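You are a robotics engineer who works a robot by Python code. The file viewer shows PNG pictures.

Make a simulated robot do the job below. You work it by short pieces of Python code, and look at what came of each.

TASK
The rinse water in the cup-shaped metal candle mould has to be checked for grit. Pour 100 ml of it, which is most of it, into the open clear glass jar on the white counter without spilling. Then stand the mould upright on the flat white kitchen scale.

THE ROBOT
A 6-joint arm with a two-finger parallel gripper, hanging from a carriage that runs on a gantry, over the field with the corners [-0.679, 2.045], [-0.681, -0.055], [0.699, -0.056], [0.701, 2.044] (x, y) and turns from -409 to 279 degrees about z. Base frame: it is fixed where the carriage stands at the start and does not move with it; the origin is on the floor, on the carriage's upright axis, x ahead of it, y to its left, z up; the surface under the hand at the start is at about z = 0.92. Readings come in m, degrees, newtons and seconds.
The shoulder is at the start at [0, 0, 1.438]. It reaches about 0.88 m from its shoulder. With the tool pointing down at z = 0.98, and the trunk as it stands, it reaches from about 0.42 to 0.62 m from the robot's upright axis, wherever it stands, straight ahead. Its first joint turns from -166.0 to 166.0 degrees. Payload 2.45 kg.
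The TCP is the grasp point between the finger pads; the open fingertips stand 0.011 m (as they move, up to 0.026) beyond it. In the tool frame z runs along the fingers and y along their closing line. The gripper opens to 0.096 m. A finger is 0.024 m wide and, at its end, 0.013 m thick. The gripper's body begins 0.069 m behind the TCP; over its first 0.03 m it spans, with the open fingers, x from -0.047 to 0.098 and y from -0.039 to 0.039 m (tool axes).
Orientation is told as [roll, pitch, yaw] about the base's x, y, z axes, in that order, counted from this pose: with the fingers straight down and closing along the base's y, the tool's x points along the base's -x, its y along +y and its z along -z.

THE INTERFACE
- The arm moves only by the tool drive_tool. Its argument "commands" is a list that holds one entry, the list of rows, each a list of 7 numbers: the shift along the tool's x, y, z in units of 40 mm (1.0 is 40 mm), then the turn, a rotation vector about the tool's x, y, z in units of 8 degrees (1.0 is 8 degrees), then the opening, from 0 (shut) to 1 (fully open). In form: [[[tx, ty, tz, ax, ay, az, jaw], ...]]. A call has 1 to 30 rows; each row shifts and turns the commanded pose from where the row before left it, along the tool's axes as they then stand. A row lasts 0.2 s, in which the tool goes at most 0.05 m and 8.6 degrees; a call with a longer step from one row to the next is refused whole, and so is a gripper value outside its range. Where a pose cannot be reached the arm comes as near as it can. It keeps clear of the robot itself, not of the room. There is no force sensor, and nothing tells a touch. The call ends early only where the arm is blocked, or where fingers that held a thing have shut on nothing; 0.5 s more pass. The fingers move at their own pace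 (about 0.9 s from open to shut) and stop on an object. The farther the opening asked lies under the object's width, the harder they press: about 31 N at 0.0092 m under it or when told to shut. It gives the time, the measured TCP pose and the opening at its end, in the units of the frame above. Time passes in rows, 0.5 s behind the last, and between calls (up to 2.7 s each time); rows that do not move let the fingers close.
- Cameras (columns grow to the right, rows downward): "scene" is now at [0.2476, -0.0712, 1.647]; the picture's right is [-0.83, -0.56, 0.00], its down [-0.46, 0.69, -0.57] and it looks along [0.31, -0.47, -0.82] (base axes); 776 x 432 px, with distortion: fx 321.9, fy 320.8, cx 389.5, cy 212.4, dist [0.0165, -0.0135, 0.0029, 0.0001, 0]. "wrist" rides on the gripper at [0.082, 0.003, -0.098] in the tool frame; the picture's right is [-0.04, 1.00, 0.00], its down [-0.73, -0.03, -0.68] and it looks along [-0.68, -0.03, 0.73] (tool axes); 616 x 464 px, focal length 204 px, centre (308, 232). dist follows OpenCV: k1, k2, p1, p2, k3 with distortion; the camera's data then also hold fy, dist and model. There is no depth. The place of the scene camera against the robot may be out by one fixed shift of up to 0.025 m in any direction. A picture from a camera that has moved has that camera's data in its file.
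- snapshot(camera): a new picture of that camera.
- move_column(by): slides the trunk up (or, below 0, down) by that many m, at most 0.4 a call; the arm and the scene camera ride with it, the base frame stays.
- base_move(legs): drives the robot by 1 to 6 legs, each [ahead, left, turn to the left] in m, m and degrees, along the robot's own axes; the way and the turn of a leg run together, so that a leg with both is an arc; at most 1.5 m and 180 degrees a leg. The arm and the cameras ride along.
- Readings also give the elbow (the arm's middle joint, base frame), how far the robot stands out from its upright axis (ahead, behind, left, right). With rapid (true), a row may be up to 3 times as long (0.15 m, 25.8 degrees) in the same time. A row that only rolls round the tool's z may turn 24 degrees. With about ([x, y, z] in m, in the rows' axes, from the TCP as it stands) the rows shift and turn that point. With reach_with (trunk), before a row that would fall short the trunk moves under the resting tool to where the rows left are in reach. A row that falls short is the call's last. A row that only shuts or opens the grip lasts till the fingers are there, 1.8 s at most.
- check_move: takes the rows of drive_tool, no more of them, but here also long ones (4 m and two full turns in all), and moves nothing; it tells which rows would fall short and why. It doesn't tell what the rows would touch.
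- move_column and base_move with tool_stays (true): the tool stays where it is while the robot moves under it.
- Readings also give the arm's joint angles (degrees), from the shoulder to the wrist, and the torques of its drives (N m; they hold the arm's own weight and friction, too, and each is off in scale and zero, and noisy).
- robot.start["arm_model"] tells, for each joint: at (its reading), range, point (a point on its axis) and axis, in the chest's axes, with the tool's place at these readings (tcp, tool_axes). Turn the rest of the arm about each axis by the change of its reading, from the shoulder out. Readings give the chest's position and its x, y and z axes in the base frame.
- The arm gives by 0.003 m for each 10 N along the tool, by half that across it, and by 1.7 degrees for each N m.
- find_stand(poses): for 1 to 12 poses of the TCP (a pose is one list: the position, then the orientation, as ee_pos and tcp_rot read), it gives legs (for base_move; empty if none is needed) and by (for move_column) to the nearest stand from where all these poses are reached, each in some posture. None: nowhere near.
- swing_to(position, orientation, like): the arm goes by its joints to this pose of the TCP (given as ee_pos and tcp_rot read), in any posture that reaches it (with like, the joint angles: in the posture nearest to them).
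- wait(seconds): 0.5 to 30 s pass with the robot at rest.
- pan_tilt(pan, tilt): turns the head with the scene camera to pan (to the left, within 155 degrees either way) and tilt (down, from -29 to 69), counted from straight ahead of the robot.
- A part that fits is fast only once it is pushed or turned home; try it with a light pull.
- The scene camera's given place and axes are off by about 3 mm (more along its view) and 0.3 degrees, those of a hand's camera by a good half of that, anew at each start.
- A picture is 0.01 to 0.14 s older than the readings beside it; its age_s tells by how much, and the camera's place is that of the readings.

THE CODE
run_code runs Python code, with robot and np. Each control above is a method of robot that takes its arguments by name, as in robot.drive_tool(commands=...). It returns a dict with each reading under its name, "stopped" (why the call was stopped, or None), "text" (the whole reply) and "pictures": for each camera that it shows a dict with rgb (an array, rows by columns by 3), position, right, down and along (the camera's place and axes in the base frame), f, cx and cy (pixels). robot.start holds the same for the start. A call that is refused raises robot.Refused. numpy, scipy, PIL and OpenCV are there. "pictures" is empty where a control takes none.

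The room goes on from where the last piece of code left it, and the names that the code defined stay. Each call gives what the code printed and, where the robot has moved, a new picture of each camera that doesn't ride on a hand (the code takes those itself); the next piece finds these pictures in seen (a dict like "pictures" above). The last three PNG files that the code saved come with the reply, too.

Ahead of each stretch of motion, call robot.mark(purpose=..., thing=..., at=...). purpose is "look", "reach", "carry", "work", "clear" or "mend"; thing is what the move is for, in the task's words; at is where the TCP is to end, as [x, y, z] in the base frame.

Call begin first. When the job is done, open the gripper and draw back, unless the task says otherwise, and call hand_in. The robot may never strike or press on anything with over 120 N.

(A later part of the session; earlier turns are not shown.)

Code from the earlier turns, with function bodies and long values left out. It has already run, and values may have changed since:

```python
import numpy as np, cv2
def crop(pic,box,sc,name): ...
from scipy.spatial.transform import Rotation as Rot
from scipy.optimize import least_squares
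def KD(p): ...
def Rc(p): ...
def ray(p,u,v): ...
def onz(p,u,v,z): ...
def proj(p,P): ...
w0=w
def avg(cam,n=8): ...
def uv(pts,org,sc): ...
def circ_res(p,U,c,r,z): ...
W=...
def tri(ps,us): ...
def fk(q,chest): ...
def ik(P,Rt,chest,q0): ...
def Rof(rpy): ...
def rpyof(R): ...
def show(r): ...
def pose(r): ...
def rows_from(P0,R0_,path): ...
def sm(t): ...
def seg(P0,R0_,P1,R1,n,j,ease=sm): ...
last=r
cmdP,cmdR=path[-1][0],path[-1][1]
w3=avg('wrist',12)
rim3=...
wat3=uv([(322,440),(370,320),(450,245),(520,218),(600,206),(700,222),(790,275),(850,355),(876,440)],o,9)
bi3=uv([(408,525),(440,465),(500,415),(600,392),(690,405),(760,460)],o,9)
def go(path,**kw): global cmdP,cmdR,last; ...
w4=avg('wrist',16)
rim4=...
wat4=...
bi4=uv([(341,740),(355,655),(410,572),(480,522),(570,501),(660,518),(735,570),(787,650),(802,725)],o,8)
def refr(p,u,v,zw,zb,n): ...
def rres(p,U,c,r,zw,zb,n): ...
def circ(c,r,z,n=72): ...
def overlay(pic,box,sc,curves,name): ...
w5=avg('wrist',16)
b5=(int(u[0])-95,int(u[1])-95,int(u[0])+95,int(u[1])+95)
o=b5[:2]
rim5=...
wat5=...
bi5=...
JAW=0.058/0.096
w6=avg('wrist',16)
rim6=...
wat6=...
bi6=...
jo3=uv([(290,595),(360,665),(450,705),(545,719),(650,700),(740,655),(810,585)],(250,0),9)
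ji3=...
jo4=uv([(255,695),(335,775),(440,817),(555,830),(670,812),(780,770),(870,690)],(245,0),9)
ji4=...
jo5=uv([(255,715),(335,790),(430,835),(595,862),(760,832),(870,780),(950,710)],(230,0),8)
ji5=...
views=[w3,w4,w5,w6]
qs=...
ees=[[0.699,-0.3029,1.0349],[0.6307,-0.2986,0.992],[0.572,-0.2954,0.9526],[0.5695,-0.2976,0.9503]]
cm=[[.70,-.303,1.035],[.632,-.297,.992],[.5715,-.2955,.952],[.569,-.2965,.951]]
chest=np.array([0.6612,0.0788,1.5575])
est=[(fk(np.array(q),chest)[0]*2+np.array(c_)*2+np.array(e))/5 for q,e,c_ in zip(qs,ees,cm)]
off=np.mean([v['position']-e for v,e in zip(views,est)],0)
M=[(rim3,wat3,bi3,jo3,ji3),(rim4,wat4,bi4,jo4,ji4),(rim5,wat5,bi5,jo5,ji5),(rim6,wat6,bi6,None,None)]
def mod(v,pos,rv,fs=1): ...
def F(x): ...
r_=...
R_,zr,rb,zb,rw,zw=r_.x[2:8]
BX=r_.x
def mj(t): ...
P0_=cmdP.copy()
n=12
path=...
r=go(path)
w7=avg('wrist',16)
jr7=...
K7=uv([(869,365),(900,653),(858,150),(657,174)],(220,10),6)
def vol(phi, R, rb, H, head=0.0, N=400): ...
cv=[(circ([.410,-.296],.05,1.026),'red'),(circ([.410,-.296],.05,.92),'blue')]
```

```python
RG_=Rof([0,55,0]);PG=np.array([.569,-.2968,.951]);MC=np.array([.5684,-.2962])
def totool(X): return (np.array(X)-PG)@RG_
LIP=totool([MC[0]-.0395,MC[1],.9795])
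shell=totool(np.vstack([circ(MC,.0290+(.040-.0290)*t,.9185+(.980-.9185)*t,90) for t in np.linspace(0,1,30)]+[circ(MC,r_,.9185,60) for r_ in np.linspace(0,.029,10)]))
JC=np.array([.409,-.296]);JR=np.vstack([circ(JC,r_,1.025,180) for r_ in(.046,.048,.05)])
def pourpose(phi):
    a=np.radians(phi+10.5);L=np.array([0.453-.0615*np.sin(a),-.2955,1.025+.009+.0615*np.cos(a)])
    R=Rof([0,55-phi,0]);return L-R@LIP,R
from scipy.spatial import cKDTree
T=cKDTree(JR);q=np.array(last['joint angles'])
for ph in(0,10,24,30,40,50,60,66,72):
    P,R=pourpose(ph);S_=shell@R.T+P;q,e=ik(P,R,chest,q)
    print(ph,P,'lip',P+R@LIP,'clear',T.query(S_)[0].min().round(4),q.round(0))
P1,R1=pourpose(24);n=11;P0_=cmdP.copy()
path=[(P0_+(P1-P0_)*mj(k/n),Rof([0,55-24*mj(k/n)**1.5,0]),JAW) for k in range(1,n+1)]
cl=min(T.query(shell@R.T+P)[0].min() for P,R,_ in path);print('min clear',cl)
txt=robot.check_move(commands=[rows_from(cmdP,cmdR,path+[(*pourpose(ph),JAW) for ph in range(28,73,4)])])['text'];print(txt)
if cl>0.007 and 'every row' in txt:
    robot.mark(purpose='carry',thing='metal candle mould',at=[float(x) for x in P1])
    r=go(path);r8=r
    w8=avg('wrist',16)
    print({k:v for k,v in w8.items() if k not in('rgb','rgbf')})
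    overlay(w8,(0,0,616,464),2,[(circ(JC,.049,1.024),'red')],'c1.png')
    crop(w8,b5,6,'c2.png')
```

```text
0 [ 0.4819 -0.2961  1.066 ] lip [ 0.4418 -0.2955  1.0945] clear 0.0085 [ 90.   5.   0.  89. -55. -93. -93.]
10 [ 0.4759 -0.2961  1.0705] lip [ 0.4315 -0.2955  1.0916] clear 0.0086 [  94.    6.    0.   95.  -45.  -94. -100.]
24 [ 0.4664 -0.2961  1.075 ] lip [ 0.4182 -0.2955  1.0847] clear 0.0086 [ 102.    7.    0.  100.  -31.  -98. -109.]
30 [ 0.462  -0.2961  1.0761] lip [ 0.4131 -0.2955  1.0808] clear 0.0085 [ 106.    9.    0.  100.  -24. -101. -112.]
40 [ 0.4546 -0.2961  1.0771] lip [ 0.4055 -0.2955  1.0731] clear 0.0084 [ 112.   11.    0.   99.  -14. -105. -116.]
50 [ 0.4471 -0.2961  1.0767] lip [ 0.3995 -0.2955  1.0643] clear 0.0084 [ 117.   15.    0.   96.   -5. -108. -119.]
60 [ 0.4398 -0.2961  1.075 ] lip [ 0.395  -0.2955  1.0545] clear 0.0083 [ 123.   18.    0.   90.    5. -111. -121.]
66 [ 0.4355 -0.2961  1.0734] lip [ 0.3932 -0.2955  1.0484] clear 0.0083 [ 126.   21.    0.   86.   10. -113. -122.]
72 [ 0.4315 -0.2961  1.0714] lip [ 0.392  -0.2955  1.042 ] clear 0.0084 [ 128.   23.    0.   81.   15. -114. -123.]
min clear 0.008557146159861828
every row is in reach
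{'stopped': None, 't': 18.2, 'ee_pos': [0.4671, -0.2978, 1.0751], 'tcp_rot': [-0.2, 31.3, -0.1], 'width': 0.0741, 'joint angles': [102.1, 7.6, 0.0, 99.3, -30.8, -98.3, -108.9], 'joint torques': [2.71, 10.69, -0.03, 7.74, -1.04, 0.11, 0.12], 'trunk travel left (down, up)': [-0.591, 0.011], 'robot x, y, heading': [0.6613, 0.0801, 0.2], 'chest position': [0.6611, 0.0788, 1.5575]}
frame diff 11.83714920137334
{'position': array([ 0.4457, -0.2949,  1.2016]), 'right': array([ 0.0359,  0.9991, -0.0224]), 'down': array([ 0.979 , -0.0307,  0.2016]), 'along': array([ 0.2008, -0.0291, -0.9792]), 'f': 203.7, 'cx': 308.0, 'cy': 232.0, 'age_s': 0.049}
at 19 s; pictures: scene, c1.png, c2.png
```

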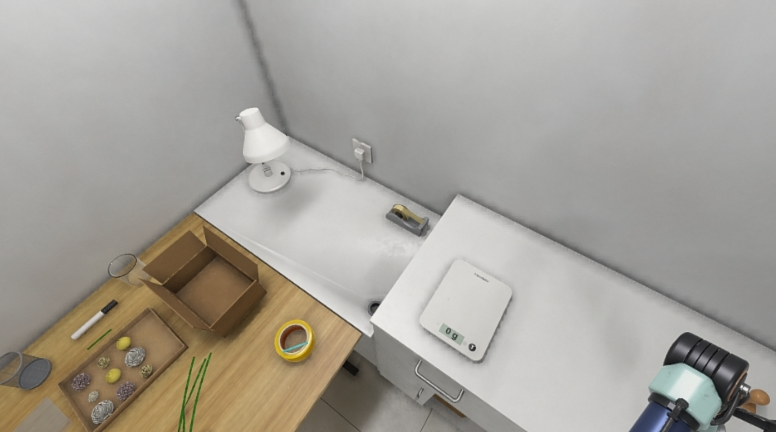

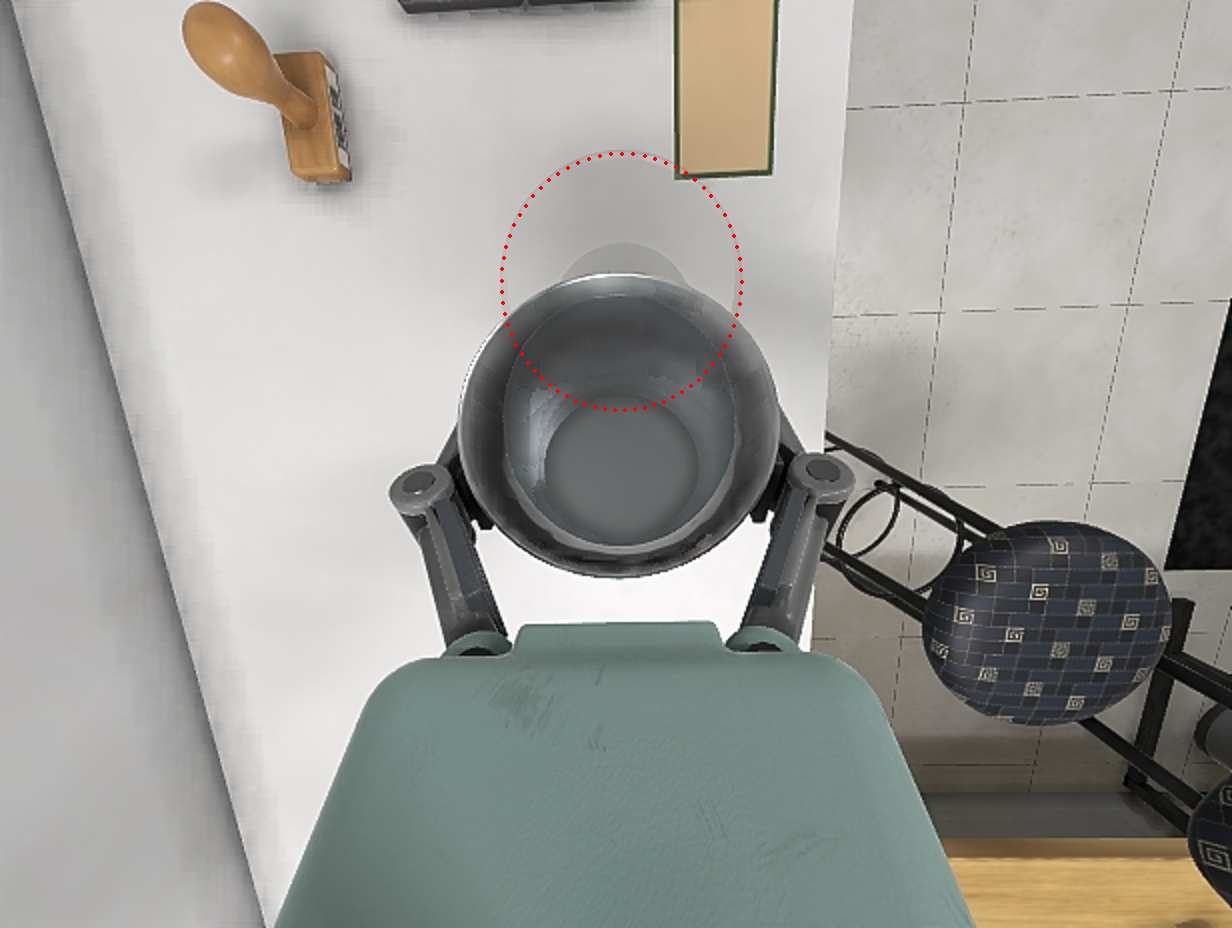

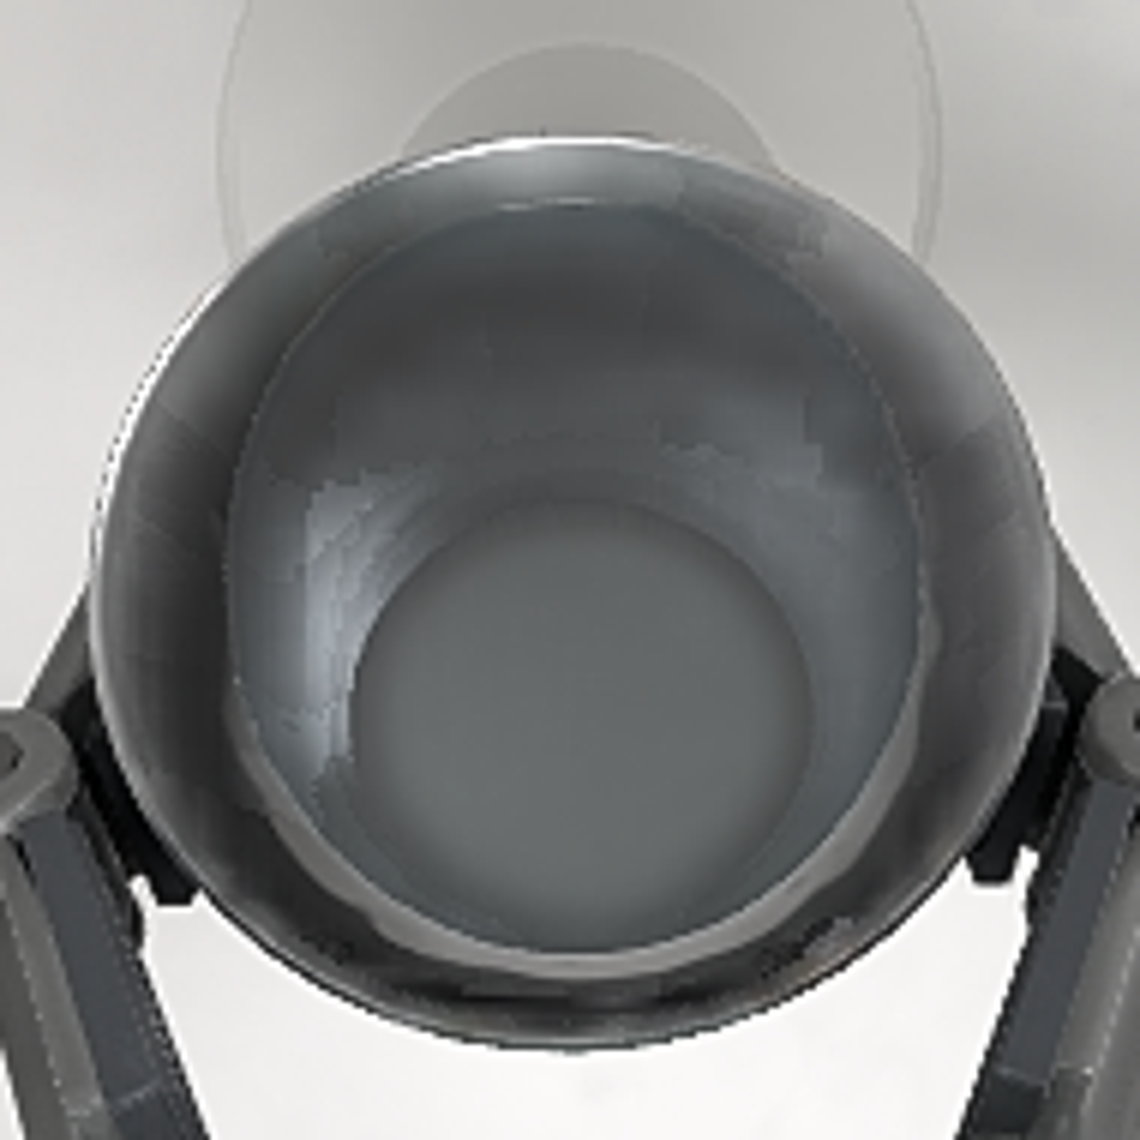

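```python
from scipy.ndimage import map_coordinates
def polar(pic,c0,rr,n=360):
    a=np.arange(n)*2*np.pi/n
    U=c0[0]+np.outer(rr,np.sin(a));V=c0[1]-np.outer(rr,np.cos(a))
    return np.stack([map_coordinates(pic['rgbf'][...,k],[V,U],order=3) for k in range(3)],-1)
for nm,w in(('6',w6),('7',w7),('8',w8)):
    g=w['rgbf'].mean(-1)
    print(nm,'top',g[133:142,309:313].mean(1).round(0),'bot',g[283:293,309:313].mean(1).round(0))
    print('  left',g[211:215,226:235].mean(0).round(0),'right',g[190:192,382:392].mean(0).round(0))
d=np.stack([w7['rgbf'].mean(-1),w8['rgbf'].mean(-1),w8['rgbf'].mean(-1)],-1)
crop(dict(rgb=d.astype(np.uint8)),b5,6,'c1.png')
def enh(pic,box,sc,name,lo=40,hi=160):
    crop(dict(rgb=np.clip((pic['rgbf']-lo)/(hi-lo)*255,0,255).astype(np.uint8)),box,sc,name)
enh(w8,b5,6,'c2.png')
```

```text
6 top [219. 220. 198. 253. 144. 114. 116. 115. 112.] bot [ 93.  66.  91.  98. 121.  84.  86.  68.  77.  81.]
  left [218. 173. 128. 250. 224. 105. 113. 113. 110.] right [119. 121. 137. 143. 114. 242. 225. 225. 226. 225.]
7 top [198. 199. 175. 252. 162. 117. 122. 119. 117.] bot [ 89. 100.  80.  92. 124.  75. 118. 199. 186. 185.]
  left [227. 170. 112. 252. 251. 107. 117. 117. 114.] right [122. 123. 137. 143. 121. 230. 223. 220. 220. 221.]
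8 top [152. 152. 149. 143. 254. 148. 157. 154. 150.] bot [ 53.  53.  73.  90. 152.  71. 178. 252. 249. 247.]
  left [235. 169. 124. 176. 147. 105. 106. 104.  96.] right [115. 113. 129. 133. 119. 230. 214. 210. 209. 209.]
at 19 s; pictures: c1.png, c2.png
```

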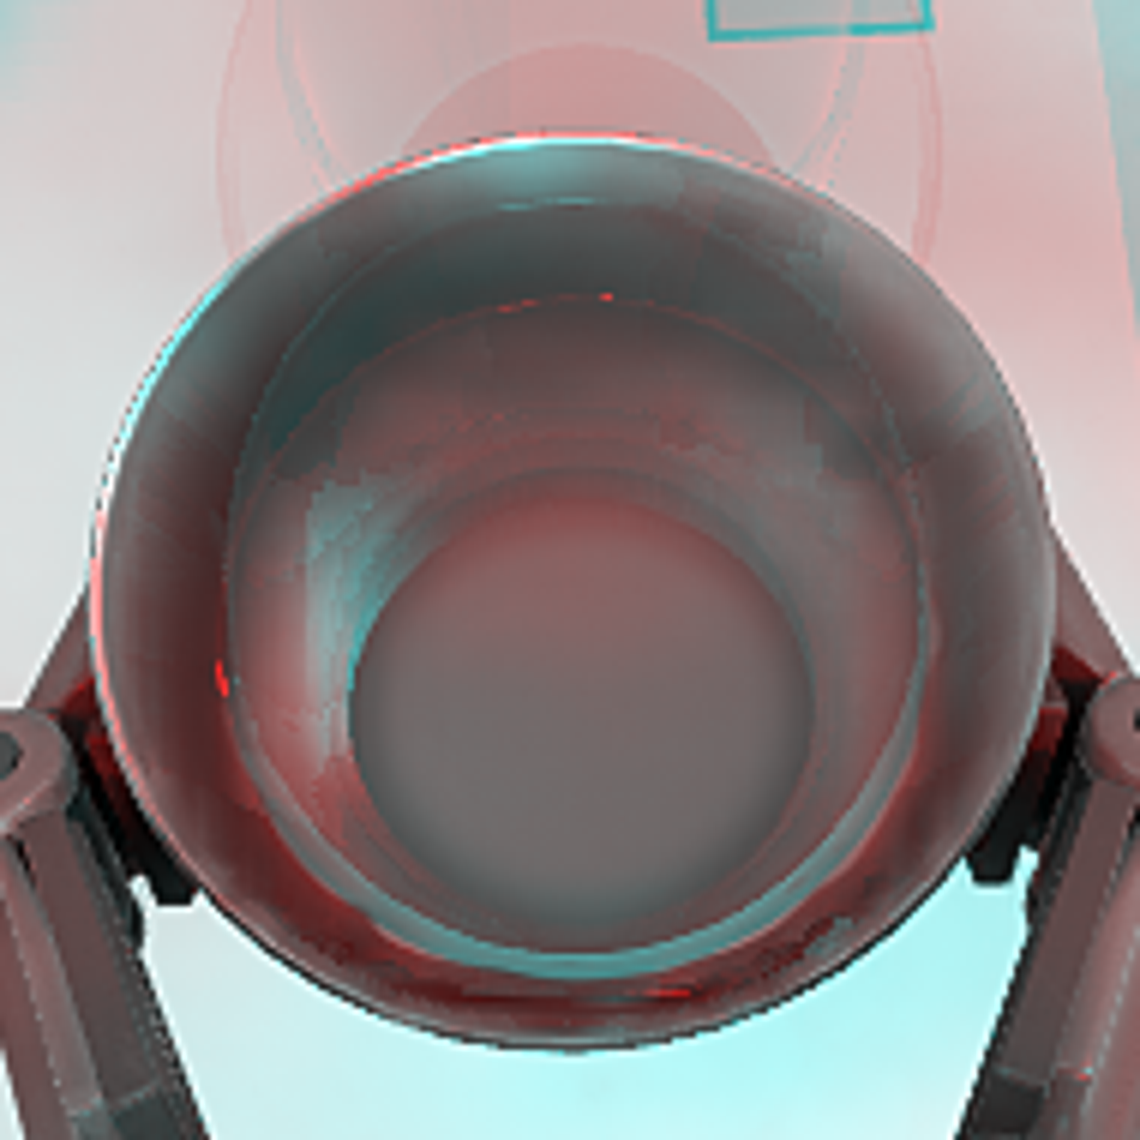

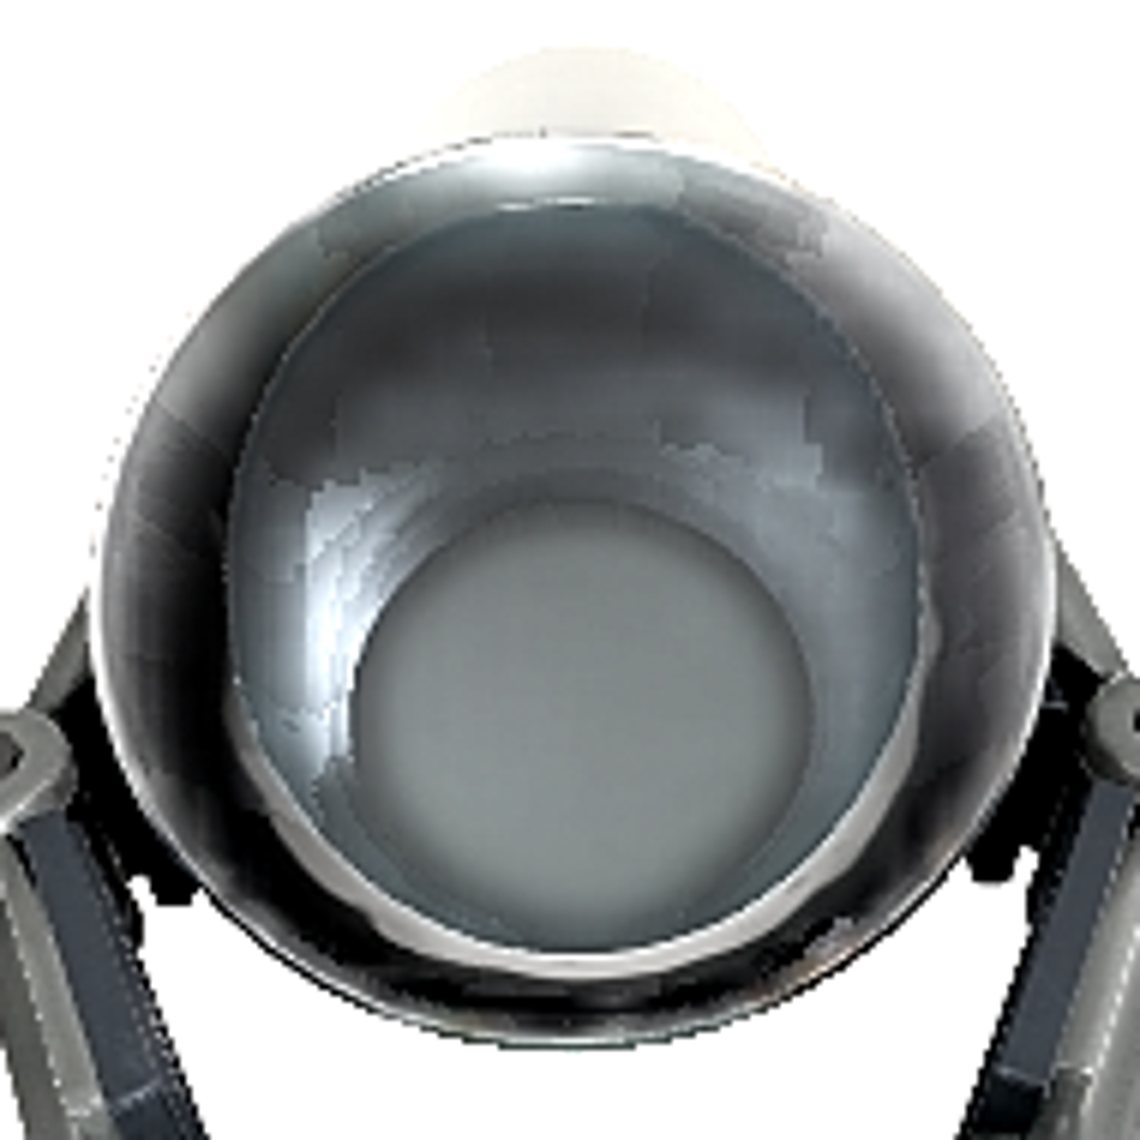

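```python
wat8=uv([(570,202),(680,216),(780,270),(855,355),(903,455),(921,570),(915,690),(875,800),(800,880),(700,936),(580,956),(460,935),(350,878),(275,790),(237,690),(228,570),(245,455),(295,345),(370,265),(460,217)],o,6)
bi8=uv([(349,710),(372,625),(425,555),(500,512),(580,499),(660,512),(740,558),(793,630),(814,715),(795,810)],o,6)
def ramp(a,b,n,k=3):
    w_=np.minimum(1,np.minimum(np.arange(1,n+1),np.arange(n,0,-1))/k);return a+(b-a)*np.cumsum(w_)/w_.sum()
robot.mark(purpose='work',thing='pour rinse water from the mould into the glass jar',at=[float(x) for x in pourpose(40)[0]])
r=go([(*pourpose(ph),JAW) for ph in ramp(24,40,20)]);r9=r
print(r['pictures'].keys())
s1=robot.snapshot(camera='wrist');w9a=s1['pictures']['wrist']
w9=avg('wrist',12)
crop(w9a,(214,60,404,304),5,'c1.png')
crop(w9,(214,60,404,304),5,'c2.png')
```

```text
{'stopped': None, 't': 23.2, 'ee_pos': [0.4523, -0.2959, 1.0773], 'tcp_rot': [0.2, 15.0, 0.1], 'width': 0.0741, 'joint angles': [112.1, 11.7, 0.0, 98.8, -14.4, -104.5, -116.5], 'joint torques': [2.99, 11.91, 0.11, 7.18, -0.49, 0.02, 0.06], 'trunk travel left (down, up)': [-0.591, 0.011], 'robot x, y, heading': [0.6613, 0.08, 0.2], 'chest position': [0.6611, 0.0787, 1.5575]}
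dict_keys([])
frame diff 7.124678123600537
at 29 s; pictures: scene, c1.png, c2.png
```

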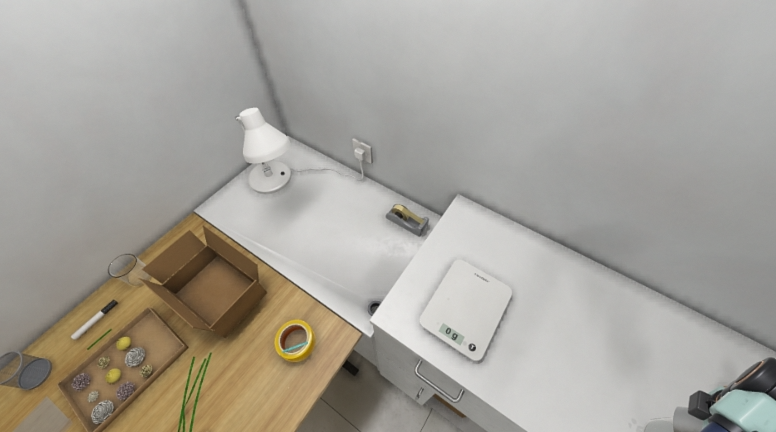

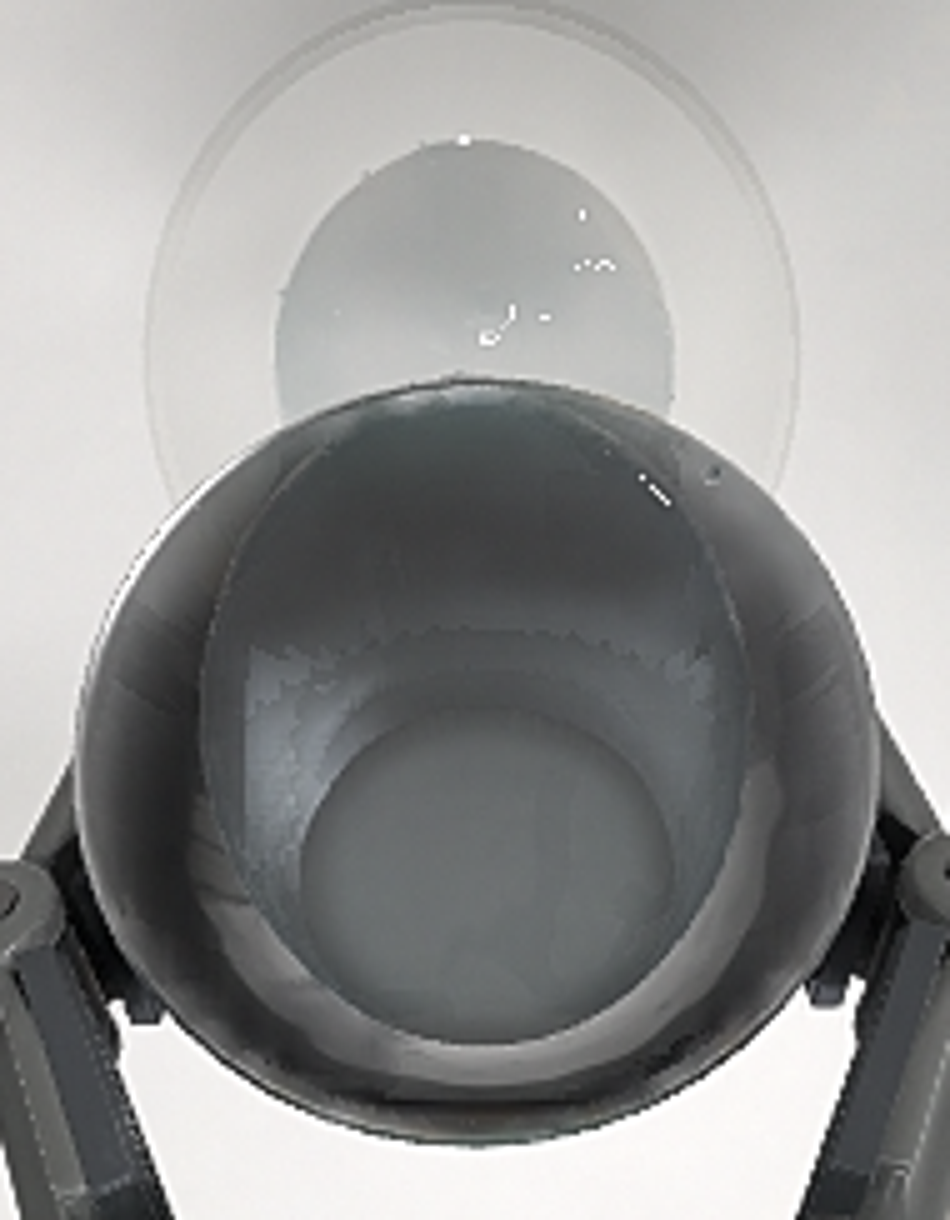

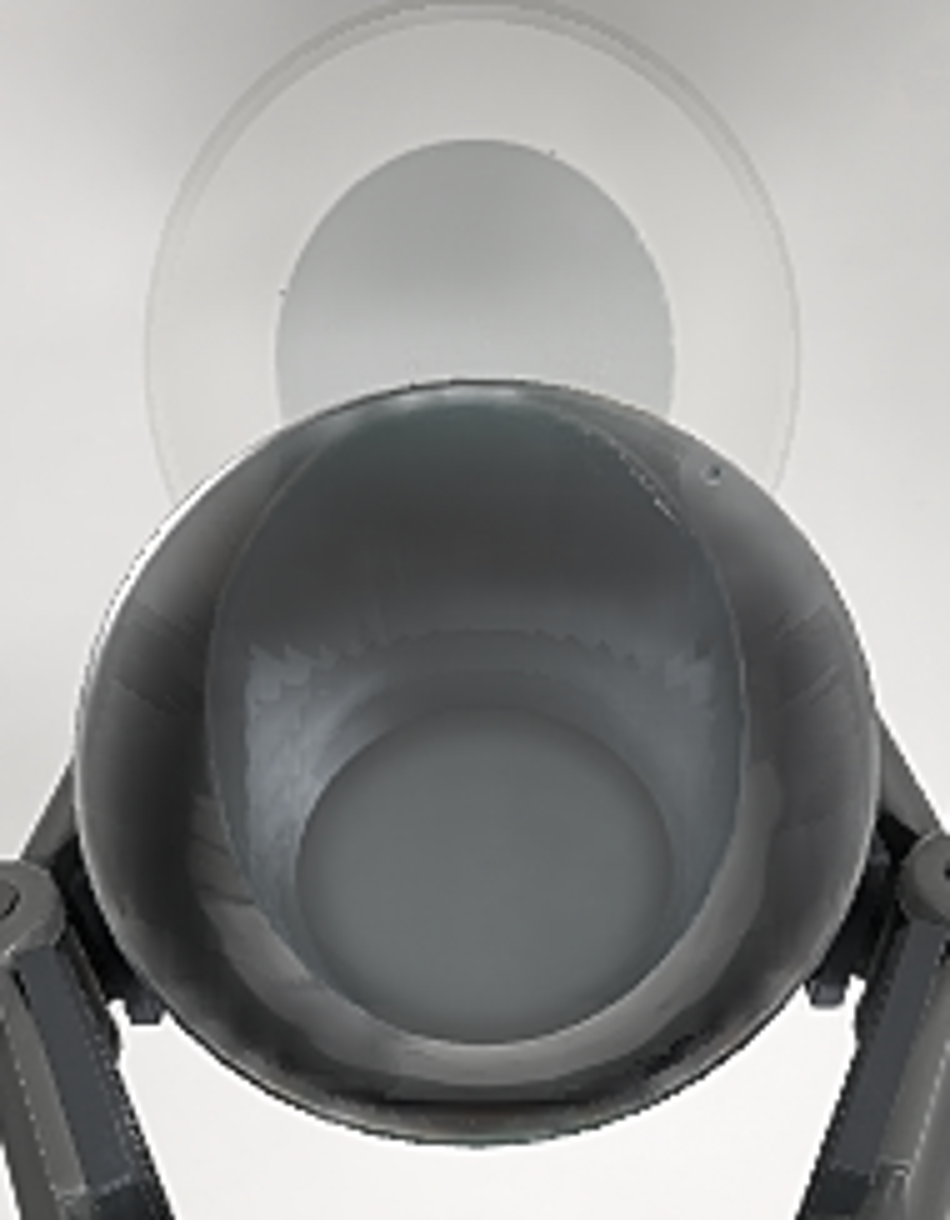

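```python
robot.mark(purpose='work',thing='pour rinse water from the mould into the glass jar',at=[float(x) for x in pourpose(59)[0]])
r=go([(*pourpose(ph),JAW) for ph in ramp(40,59,22)]);r10=r
w10a=robot.snapshot(camera='wrist')['pictures']['wrist']
crop(w10a,(0,0,616,464),2,'c1.png')
```

```text
{'stopped': None, 't': 34.3, 'ee_pos': [0.4391, -0.2972, 1.073], 'tcp_rot': [-0.2, -4.1, 0.2], 'width': 0.0741, 'joint angles': [122.5, 18.1, 0.0, 90.5, 3.8, -110.6, -121.5], 'joint torques': [2.5, 12.67, -0.05, 7.52, -0.16, -0.17, 0.11], 'trunk travel left (down, up)': [-0.591, 0.011], 'robot x, y, heading': [0.6613, 0.0801, 0.2], 'chest position': [0.6612, 0.0788, 1.5575]}
at 35 s; pictures: scene, c1.png
```

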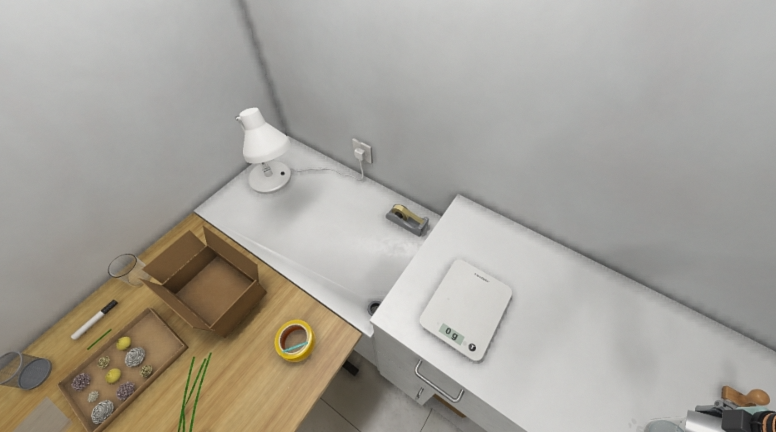

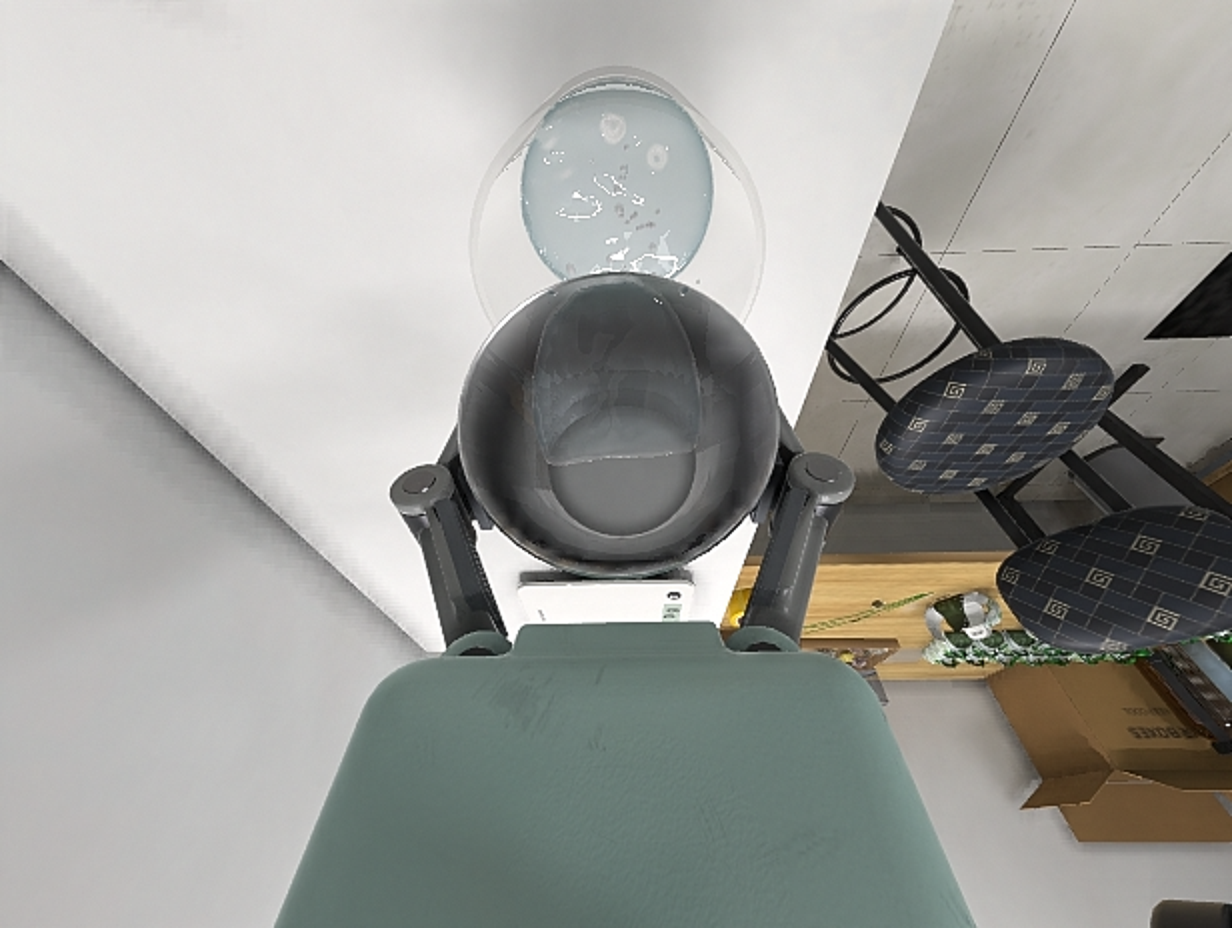

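```python
w10=avg('wrist',5)
print({k:v for k,v in w10.items() if k not in('rgb','rgbf')})
crop(w10,(0,0,616,464),2,'c1.png')
enh(w10,b5,6,'c2.png',20,170)
```

```text
frame diff 1.5686168178086282
{'position': array([ 0.3493, -0.294 ,  1.1652]), 'right': array([ 0.0369,  0.9993, -0.0006]), 'down': array([ 0.6834, -0.0248,  0.7296]), 'along': array([ 0.7291, -0.0273, -0.6839]), 'f': 203.7, 'cx': 308.0, 'cy': 232.0, 'age_s': 0.029}
at 40 s; pictures: c1.png, c2.png
```

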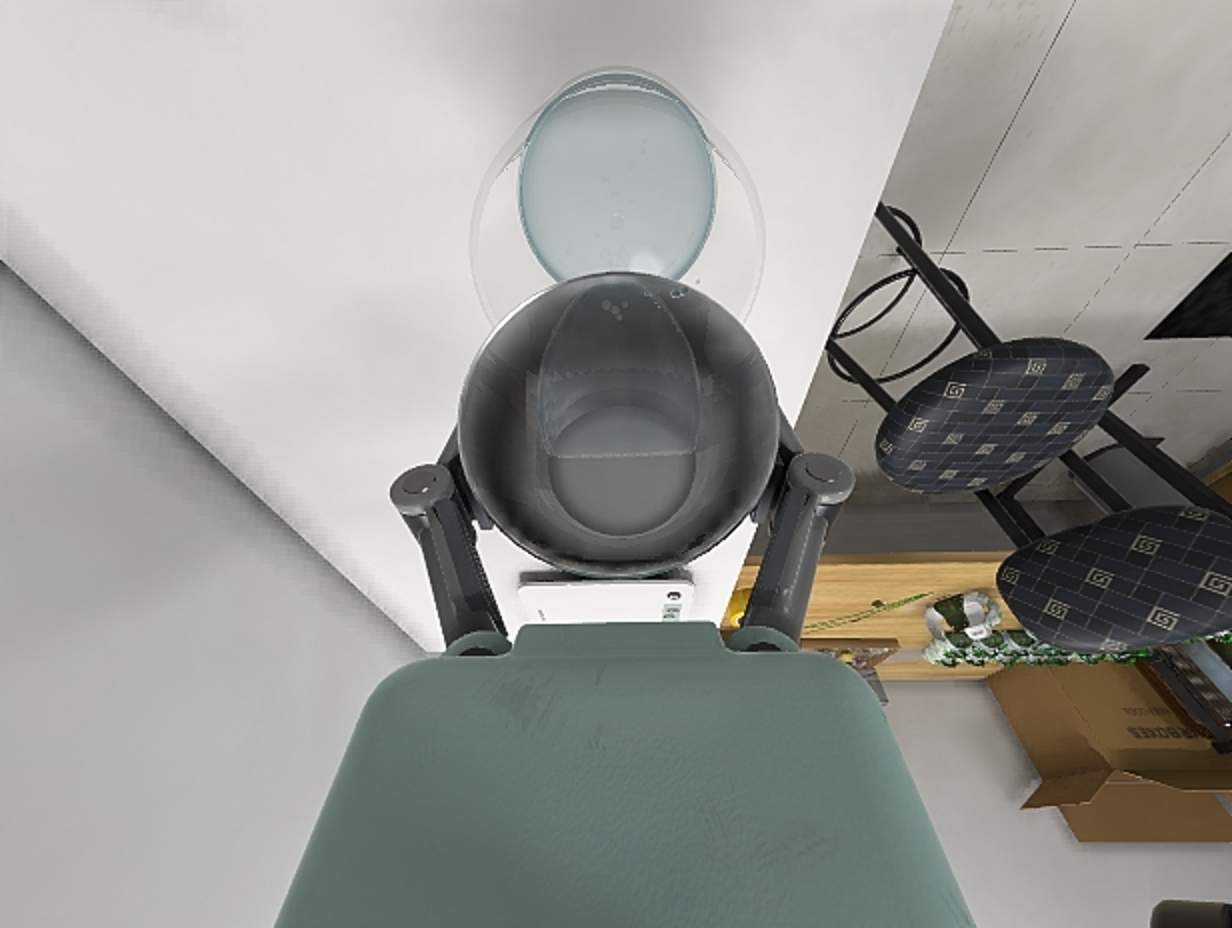

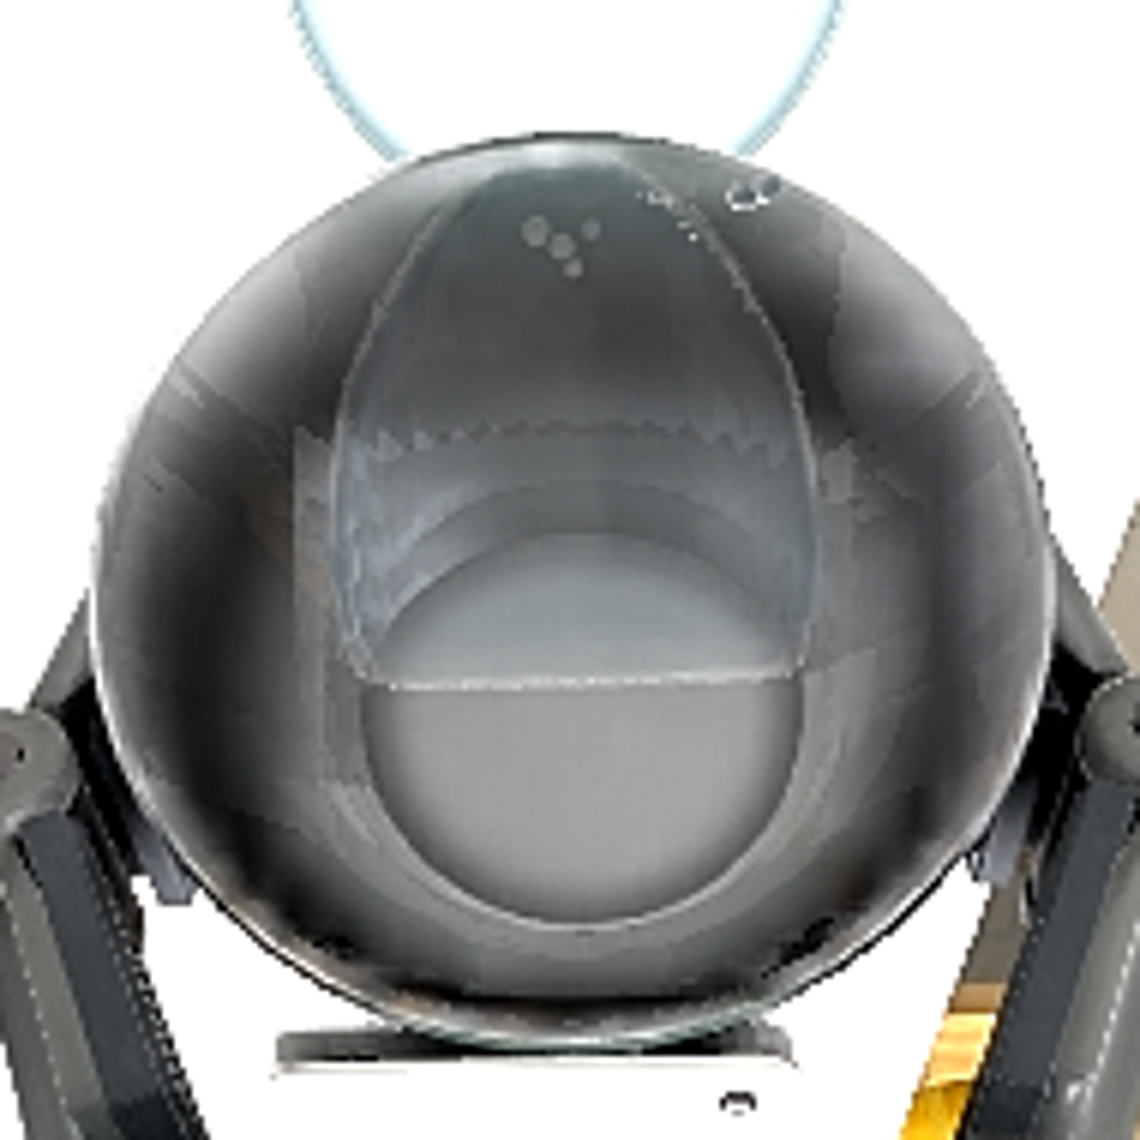

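```python
wat9=uv([(330,447),(265,515),(222,600),(206,700),(215,810),(250,905),(315,985),(400,1032),(480,1044),(570,1025),(650,972),(710,890),(740,790),(746,690),(725,590),(675,510),(610,447)],(214,60),5)
bi9=uv([(296,880),(320,805),(370,748),(430,716),(485,707),(550,718),(610,755),(655,812),(674,880)],(214,60),5)
wat10=uv([(460,195),(410,255),(368,330),(340,420),(330,520),(338,610),(806,610),(817,520),(805,410),(770,320),(720,245),(665,190)],o,6)
ch10=uv([(400,687),(480,685),(580,683),(680,680),(770,678)],o,6)
bi10=uv([(385,630),(430,582),(500,546),(580,533),(660,543),(730,576),(780,622)],o,6)
dry10=uv([(362,710),(378,790),(430,865),(500,908),(583,923),(665,905),(740,855),(787,785),(803,700)],o,6)
def gdir(w): # world up, in the mould's (grasp-time) frame
    return Rc(w6)@Rc(w).T@np.array([0,0,1.])
print([np.degrees(np.arccos(gdir(w)[2]/np.linalg.norm(gdir(w)))) for w in(w8,w9,w10)])
def volp(n,d,c,R,zr,rb,zb,N=600):
    z=zb+(np.arange(N)+.5)/N*(zr-zb);r=rb+(R-rb)*(z-zb)/(zr-zb);s=max(np.hypot(n[0],n[1]),1e-9)
    t=np.clip(-(d-n[2]*(z-.95))/s/r,-1,1);return (r*r*(np.arccos(t)-t*np.sqrt(1-t*t))).mean()*(zr-zb)*1e6
def tiltres(w,n,d,c,R,zr,rb,zb,wat,bi=None,ch=None,nn=1.333):
    C0=np.array([*c,.95]);o_=w['position'];out=[]
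    def hit(u): 
        dd=ray(w,*u);return o_+dd*(d-n@(o_-C0))/(n@dd),dd
    for u in wat:
        X,dd=hit(u);out.append(np.linalg.norm(X[:2]-c)-(rb+(R-rb)*(X[2]-zb)/(zr-zb)))
    for u in ([] if bi is None else bi):
        X,dd=hit(u);t=(dd-n*(n@dd))/nn;d2=t-n*np.sqrt(1-t@t);Y=X+d2*(zb-X[2])/d2[2];out.append(np.linalg.norm(Y[:2]-c)-rb)
    for u in ([] if ch is None else ch):
        out.append(n@(onz(w,*u,zb)-C0)-d)
    return np.array(out)
def ns(x):
    Rv=Rot.from_rotvec(x[14:17]).as_matrix();E=Rc(w6).T@Rv@Rc(w6)
    N_=[Rv@Rc(w6)@(Rc(w)@E).T@np.array([0,0,1.]) for w in(w8,w9,w10)];return [n/np.linalg.norm(n) for n in N_]
def F2(x):
    c=x[:2];R,zr,rb,zb,rw,zw=x[2:8];w=mod(w6,est[3]+off+x[27:30],x[14:17],x[17]);N_=ns(x);s=.00028
    return np.r_[F(x[:30]),(rw-(rb+(R-rb)*(zw-zb)/(zr-zb)))/.0001,tiltres(w,N_[0],x[30],c,R,zr,rb,zb,wat8,bi8)/s,tiltres(w,N_[1],x[31],c,R,zr,rb,zb,wat9,bi9)/s,tiltres(w,N_[2],x[32],c,R,zr,rb,zb,wat10,bi10,ch10)/s,circ_res(w,dry10,c,rb,zb)/s]
r_=least_squares(F2,np.r_[BX,.01,0,-.02],x_scale=.001);x=r_.x;BX2=x
print(x[:18],x[30:],r_.fun.std(),r_.fun[-100:].round(1))
c=x[:2];R_,zr,rb,zb,rw,zw=x[2:8]
print('V0',volp(np.array([0,0,1.]),zw-.95,c,R_,zr,rb,zb))
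for n,d in zip(ns(x),x[30:]): print('V',volp(n,d,c,R_,zr,rb,zb),'head',d-(n[2]*(zr-.95)-np.hypot(*n[:2])*R_))
crop(w10,(225,25,395,165),7,'c1.png')
```

```text
[np.float64(23.81873807996571), np.float64(39.97065410643747), np.float64(59.05362333853815)]
[ 0.5702 -0.2952  0.038   0.9797  0.0278  0.9211  0.0344  0.9594  0.415  -0.2942  0.048   0.9234  0.0456  0.925   0.0061 -0.0091 -0.0048  1.0006] [ 0.0065 -0.0016 -0.0177] 1.2496191709094904 [-0.5 -0.4  1.2  1.3  0.7  0.2 -0.3 -1.  -2.2 -1.9 -1.3 -2.2 -1.  -0.5 -1.  -0.9 -1.2  2.   4.8  2.7  0.5 -1.2 -0.7  2.9  3.6  1.7 -0.9 -0.7  0.  -0.  -0.7
  0.4  1.   2.2  2.3  1.8  1.8  1.9  1.1  0.9  0.2 -2.4 -1.1  0.7  1.3  3.1  4.7  4.1  0.9 -1.3 -1.6 -0.3  0.9  0.   0.6  0.3 -2.4 -3.4 -0.2 -2.3 -1.7  0.
  0.8  0.3 -1.7 -1.7  0.3 -1.1 -1.8 -1.2 -0.1  1.2  2.1 -1.5  0.8  0.9 -0.5 -1.4 -1.2  0.2  0.4  0.5  0.4  0.9  1.   2.4  0.5  0.6  1.   0.9  1.2  0.1 -0.7
 -1.3 -2.  -2.1 -2.5 -1.6 -0.1  1.5]
V0 117.41169405010457
V 110.82634278704572 head -0.005387936091865393
V 83.48169355597719 head 1.5371882120426318e-05
V 26.55577922560723 head -0.0003678713201921008
at 40 s; pictures: c1.png
```

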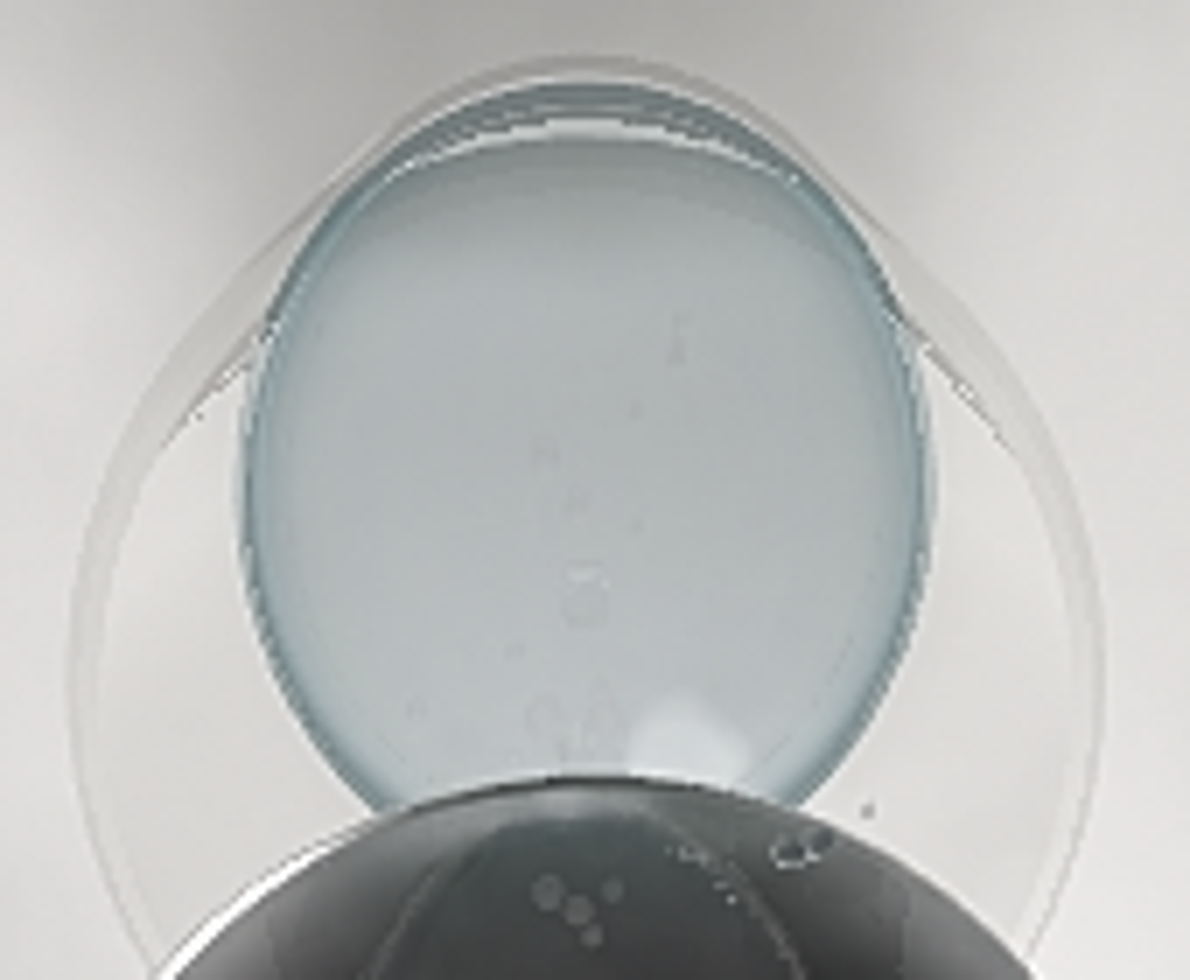

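```python
robot.mark(purpose='work',thing='pour rinse water from the mould into the glass jar',at=[float(v) for v in pourpose(66.2)[0]])
r=go([(*pourpose(ph),JAW) for ph in ramp(59,66.2,8,2)]);r11=r
w11a=robot.snapshot(camera='wrist')['pictures']['wrist']
crop(w11a,(0,0,616,464),2,'c1.png')
```

```text
{'stopped': None, 't': 42.1, 'ee_pos': [0.4342, -0.2955, 1.0703], 'tcp_rot': [-0.1, -11.2, -0.2], 'width': 0.0741, 'joint angles': [125.9, 20.8, 0.0, 85.4, 10.0, -112.4, -122.4], 'joint torques': [3.02, 14.55, 0.1, 7.02, 0.12, -0.25, 0.08], 'trunk travel left (down, up)': [-0.591, 0.011], 'robot x, y, heading': [0.6613, 0.0801, 0.2], 'chest position': [0.6611, 0.0788, 1.5575]}
at 43 s; pictures: scene, c1.png
```

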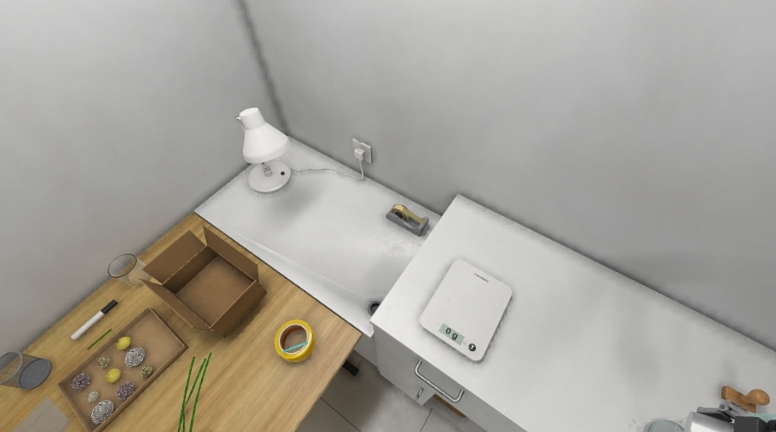

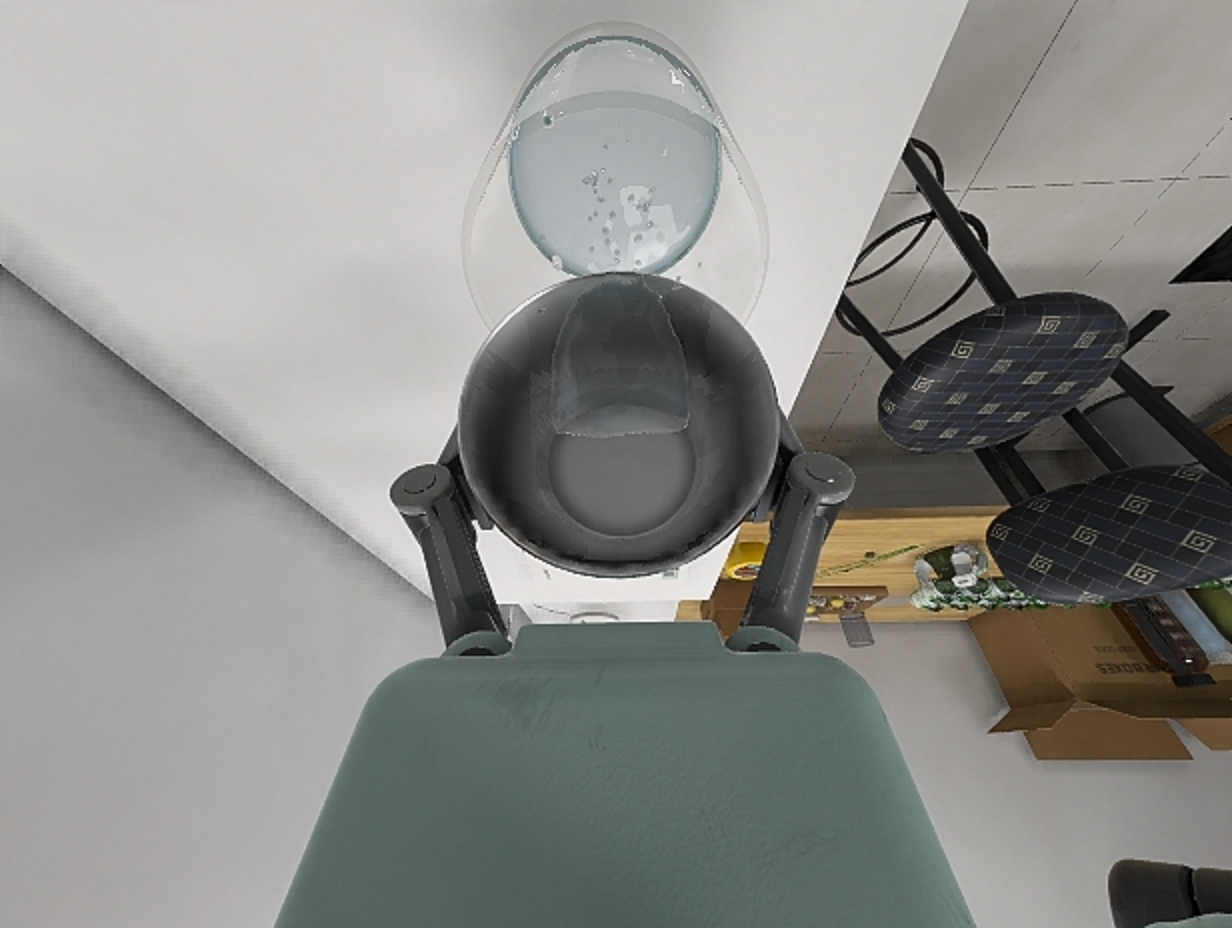

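```python
w11=avg('wrist',3)
crop(w11,(0,0,616,464),2,'c1.png')
enh(w11,b5,6,'c2.png',20,170)
```

```text
frame diff 3.0472855090311985
at 47 s; pictures: c1.png, c2.png
```

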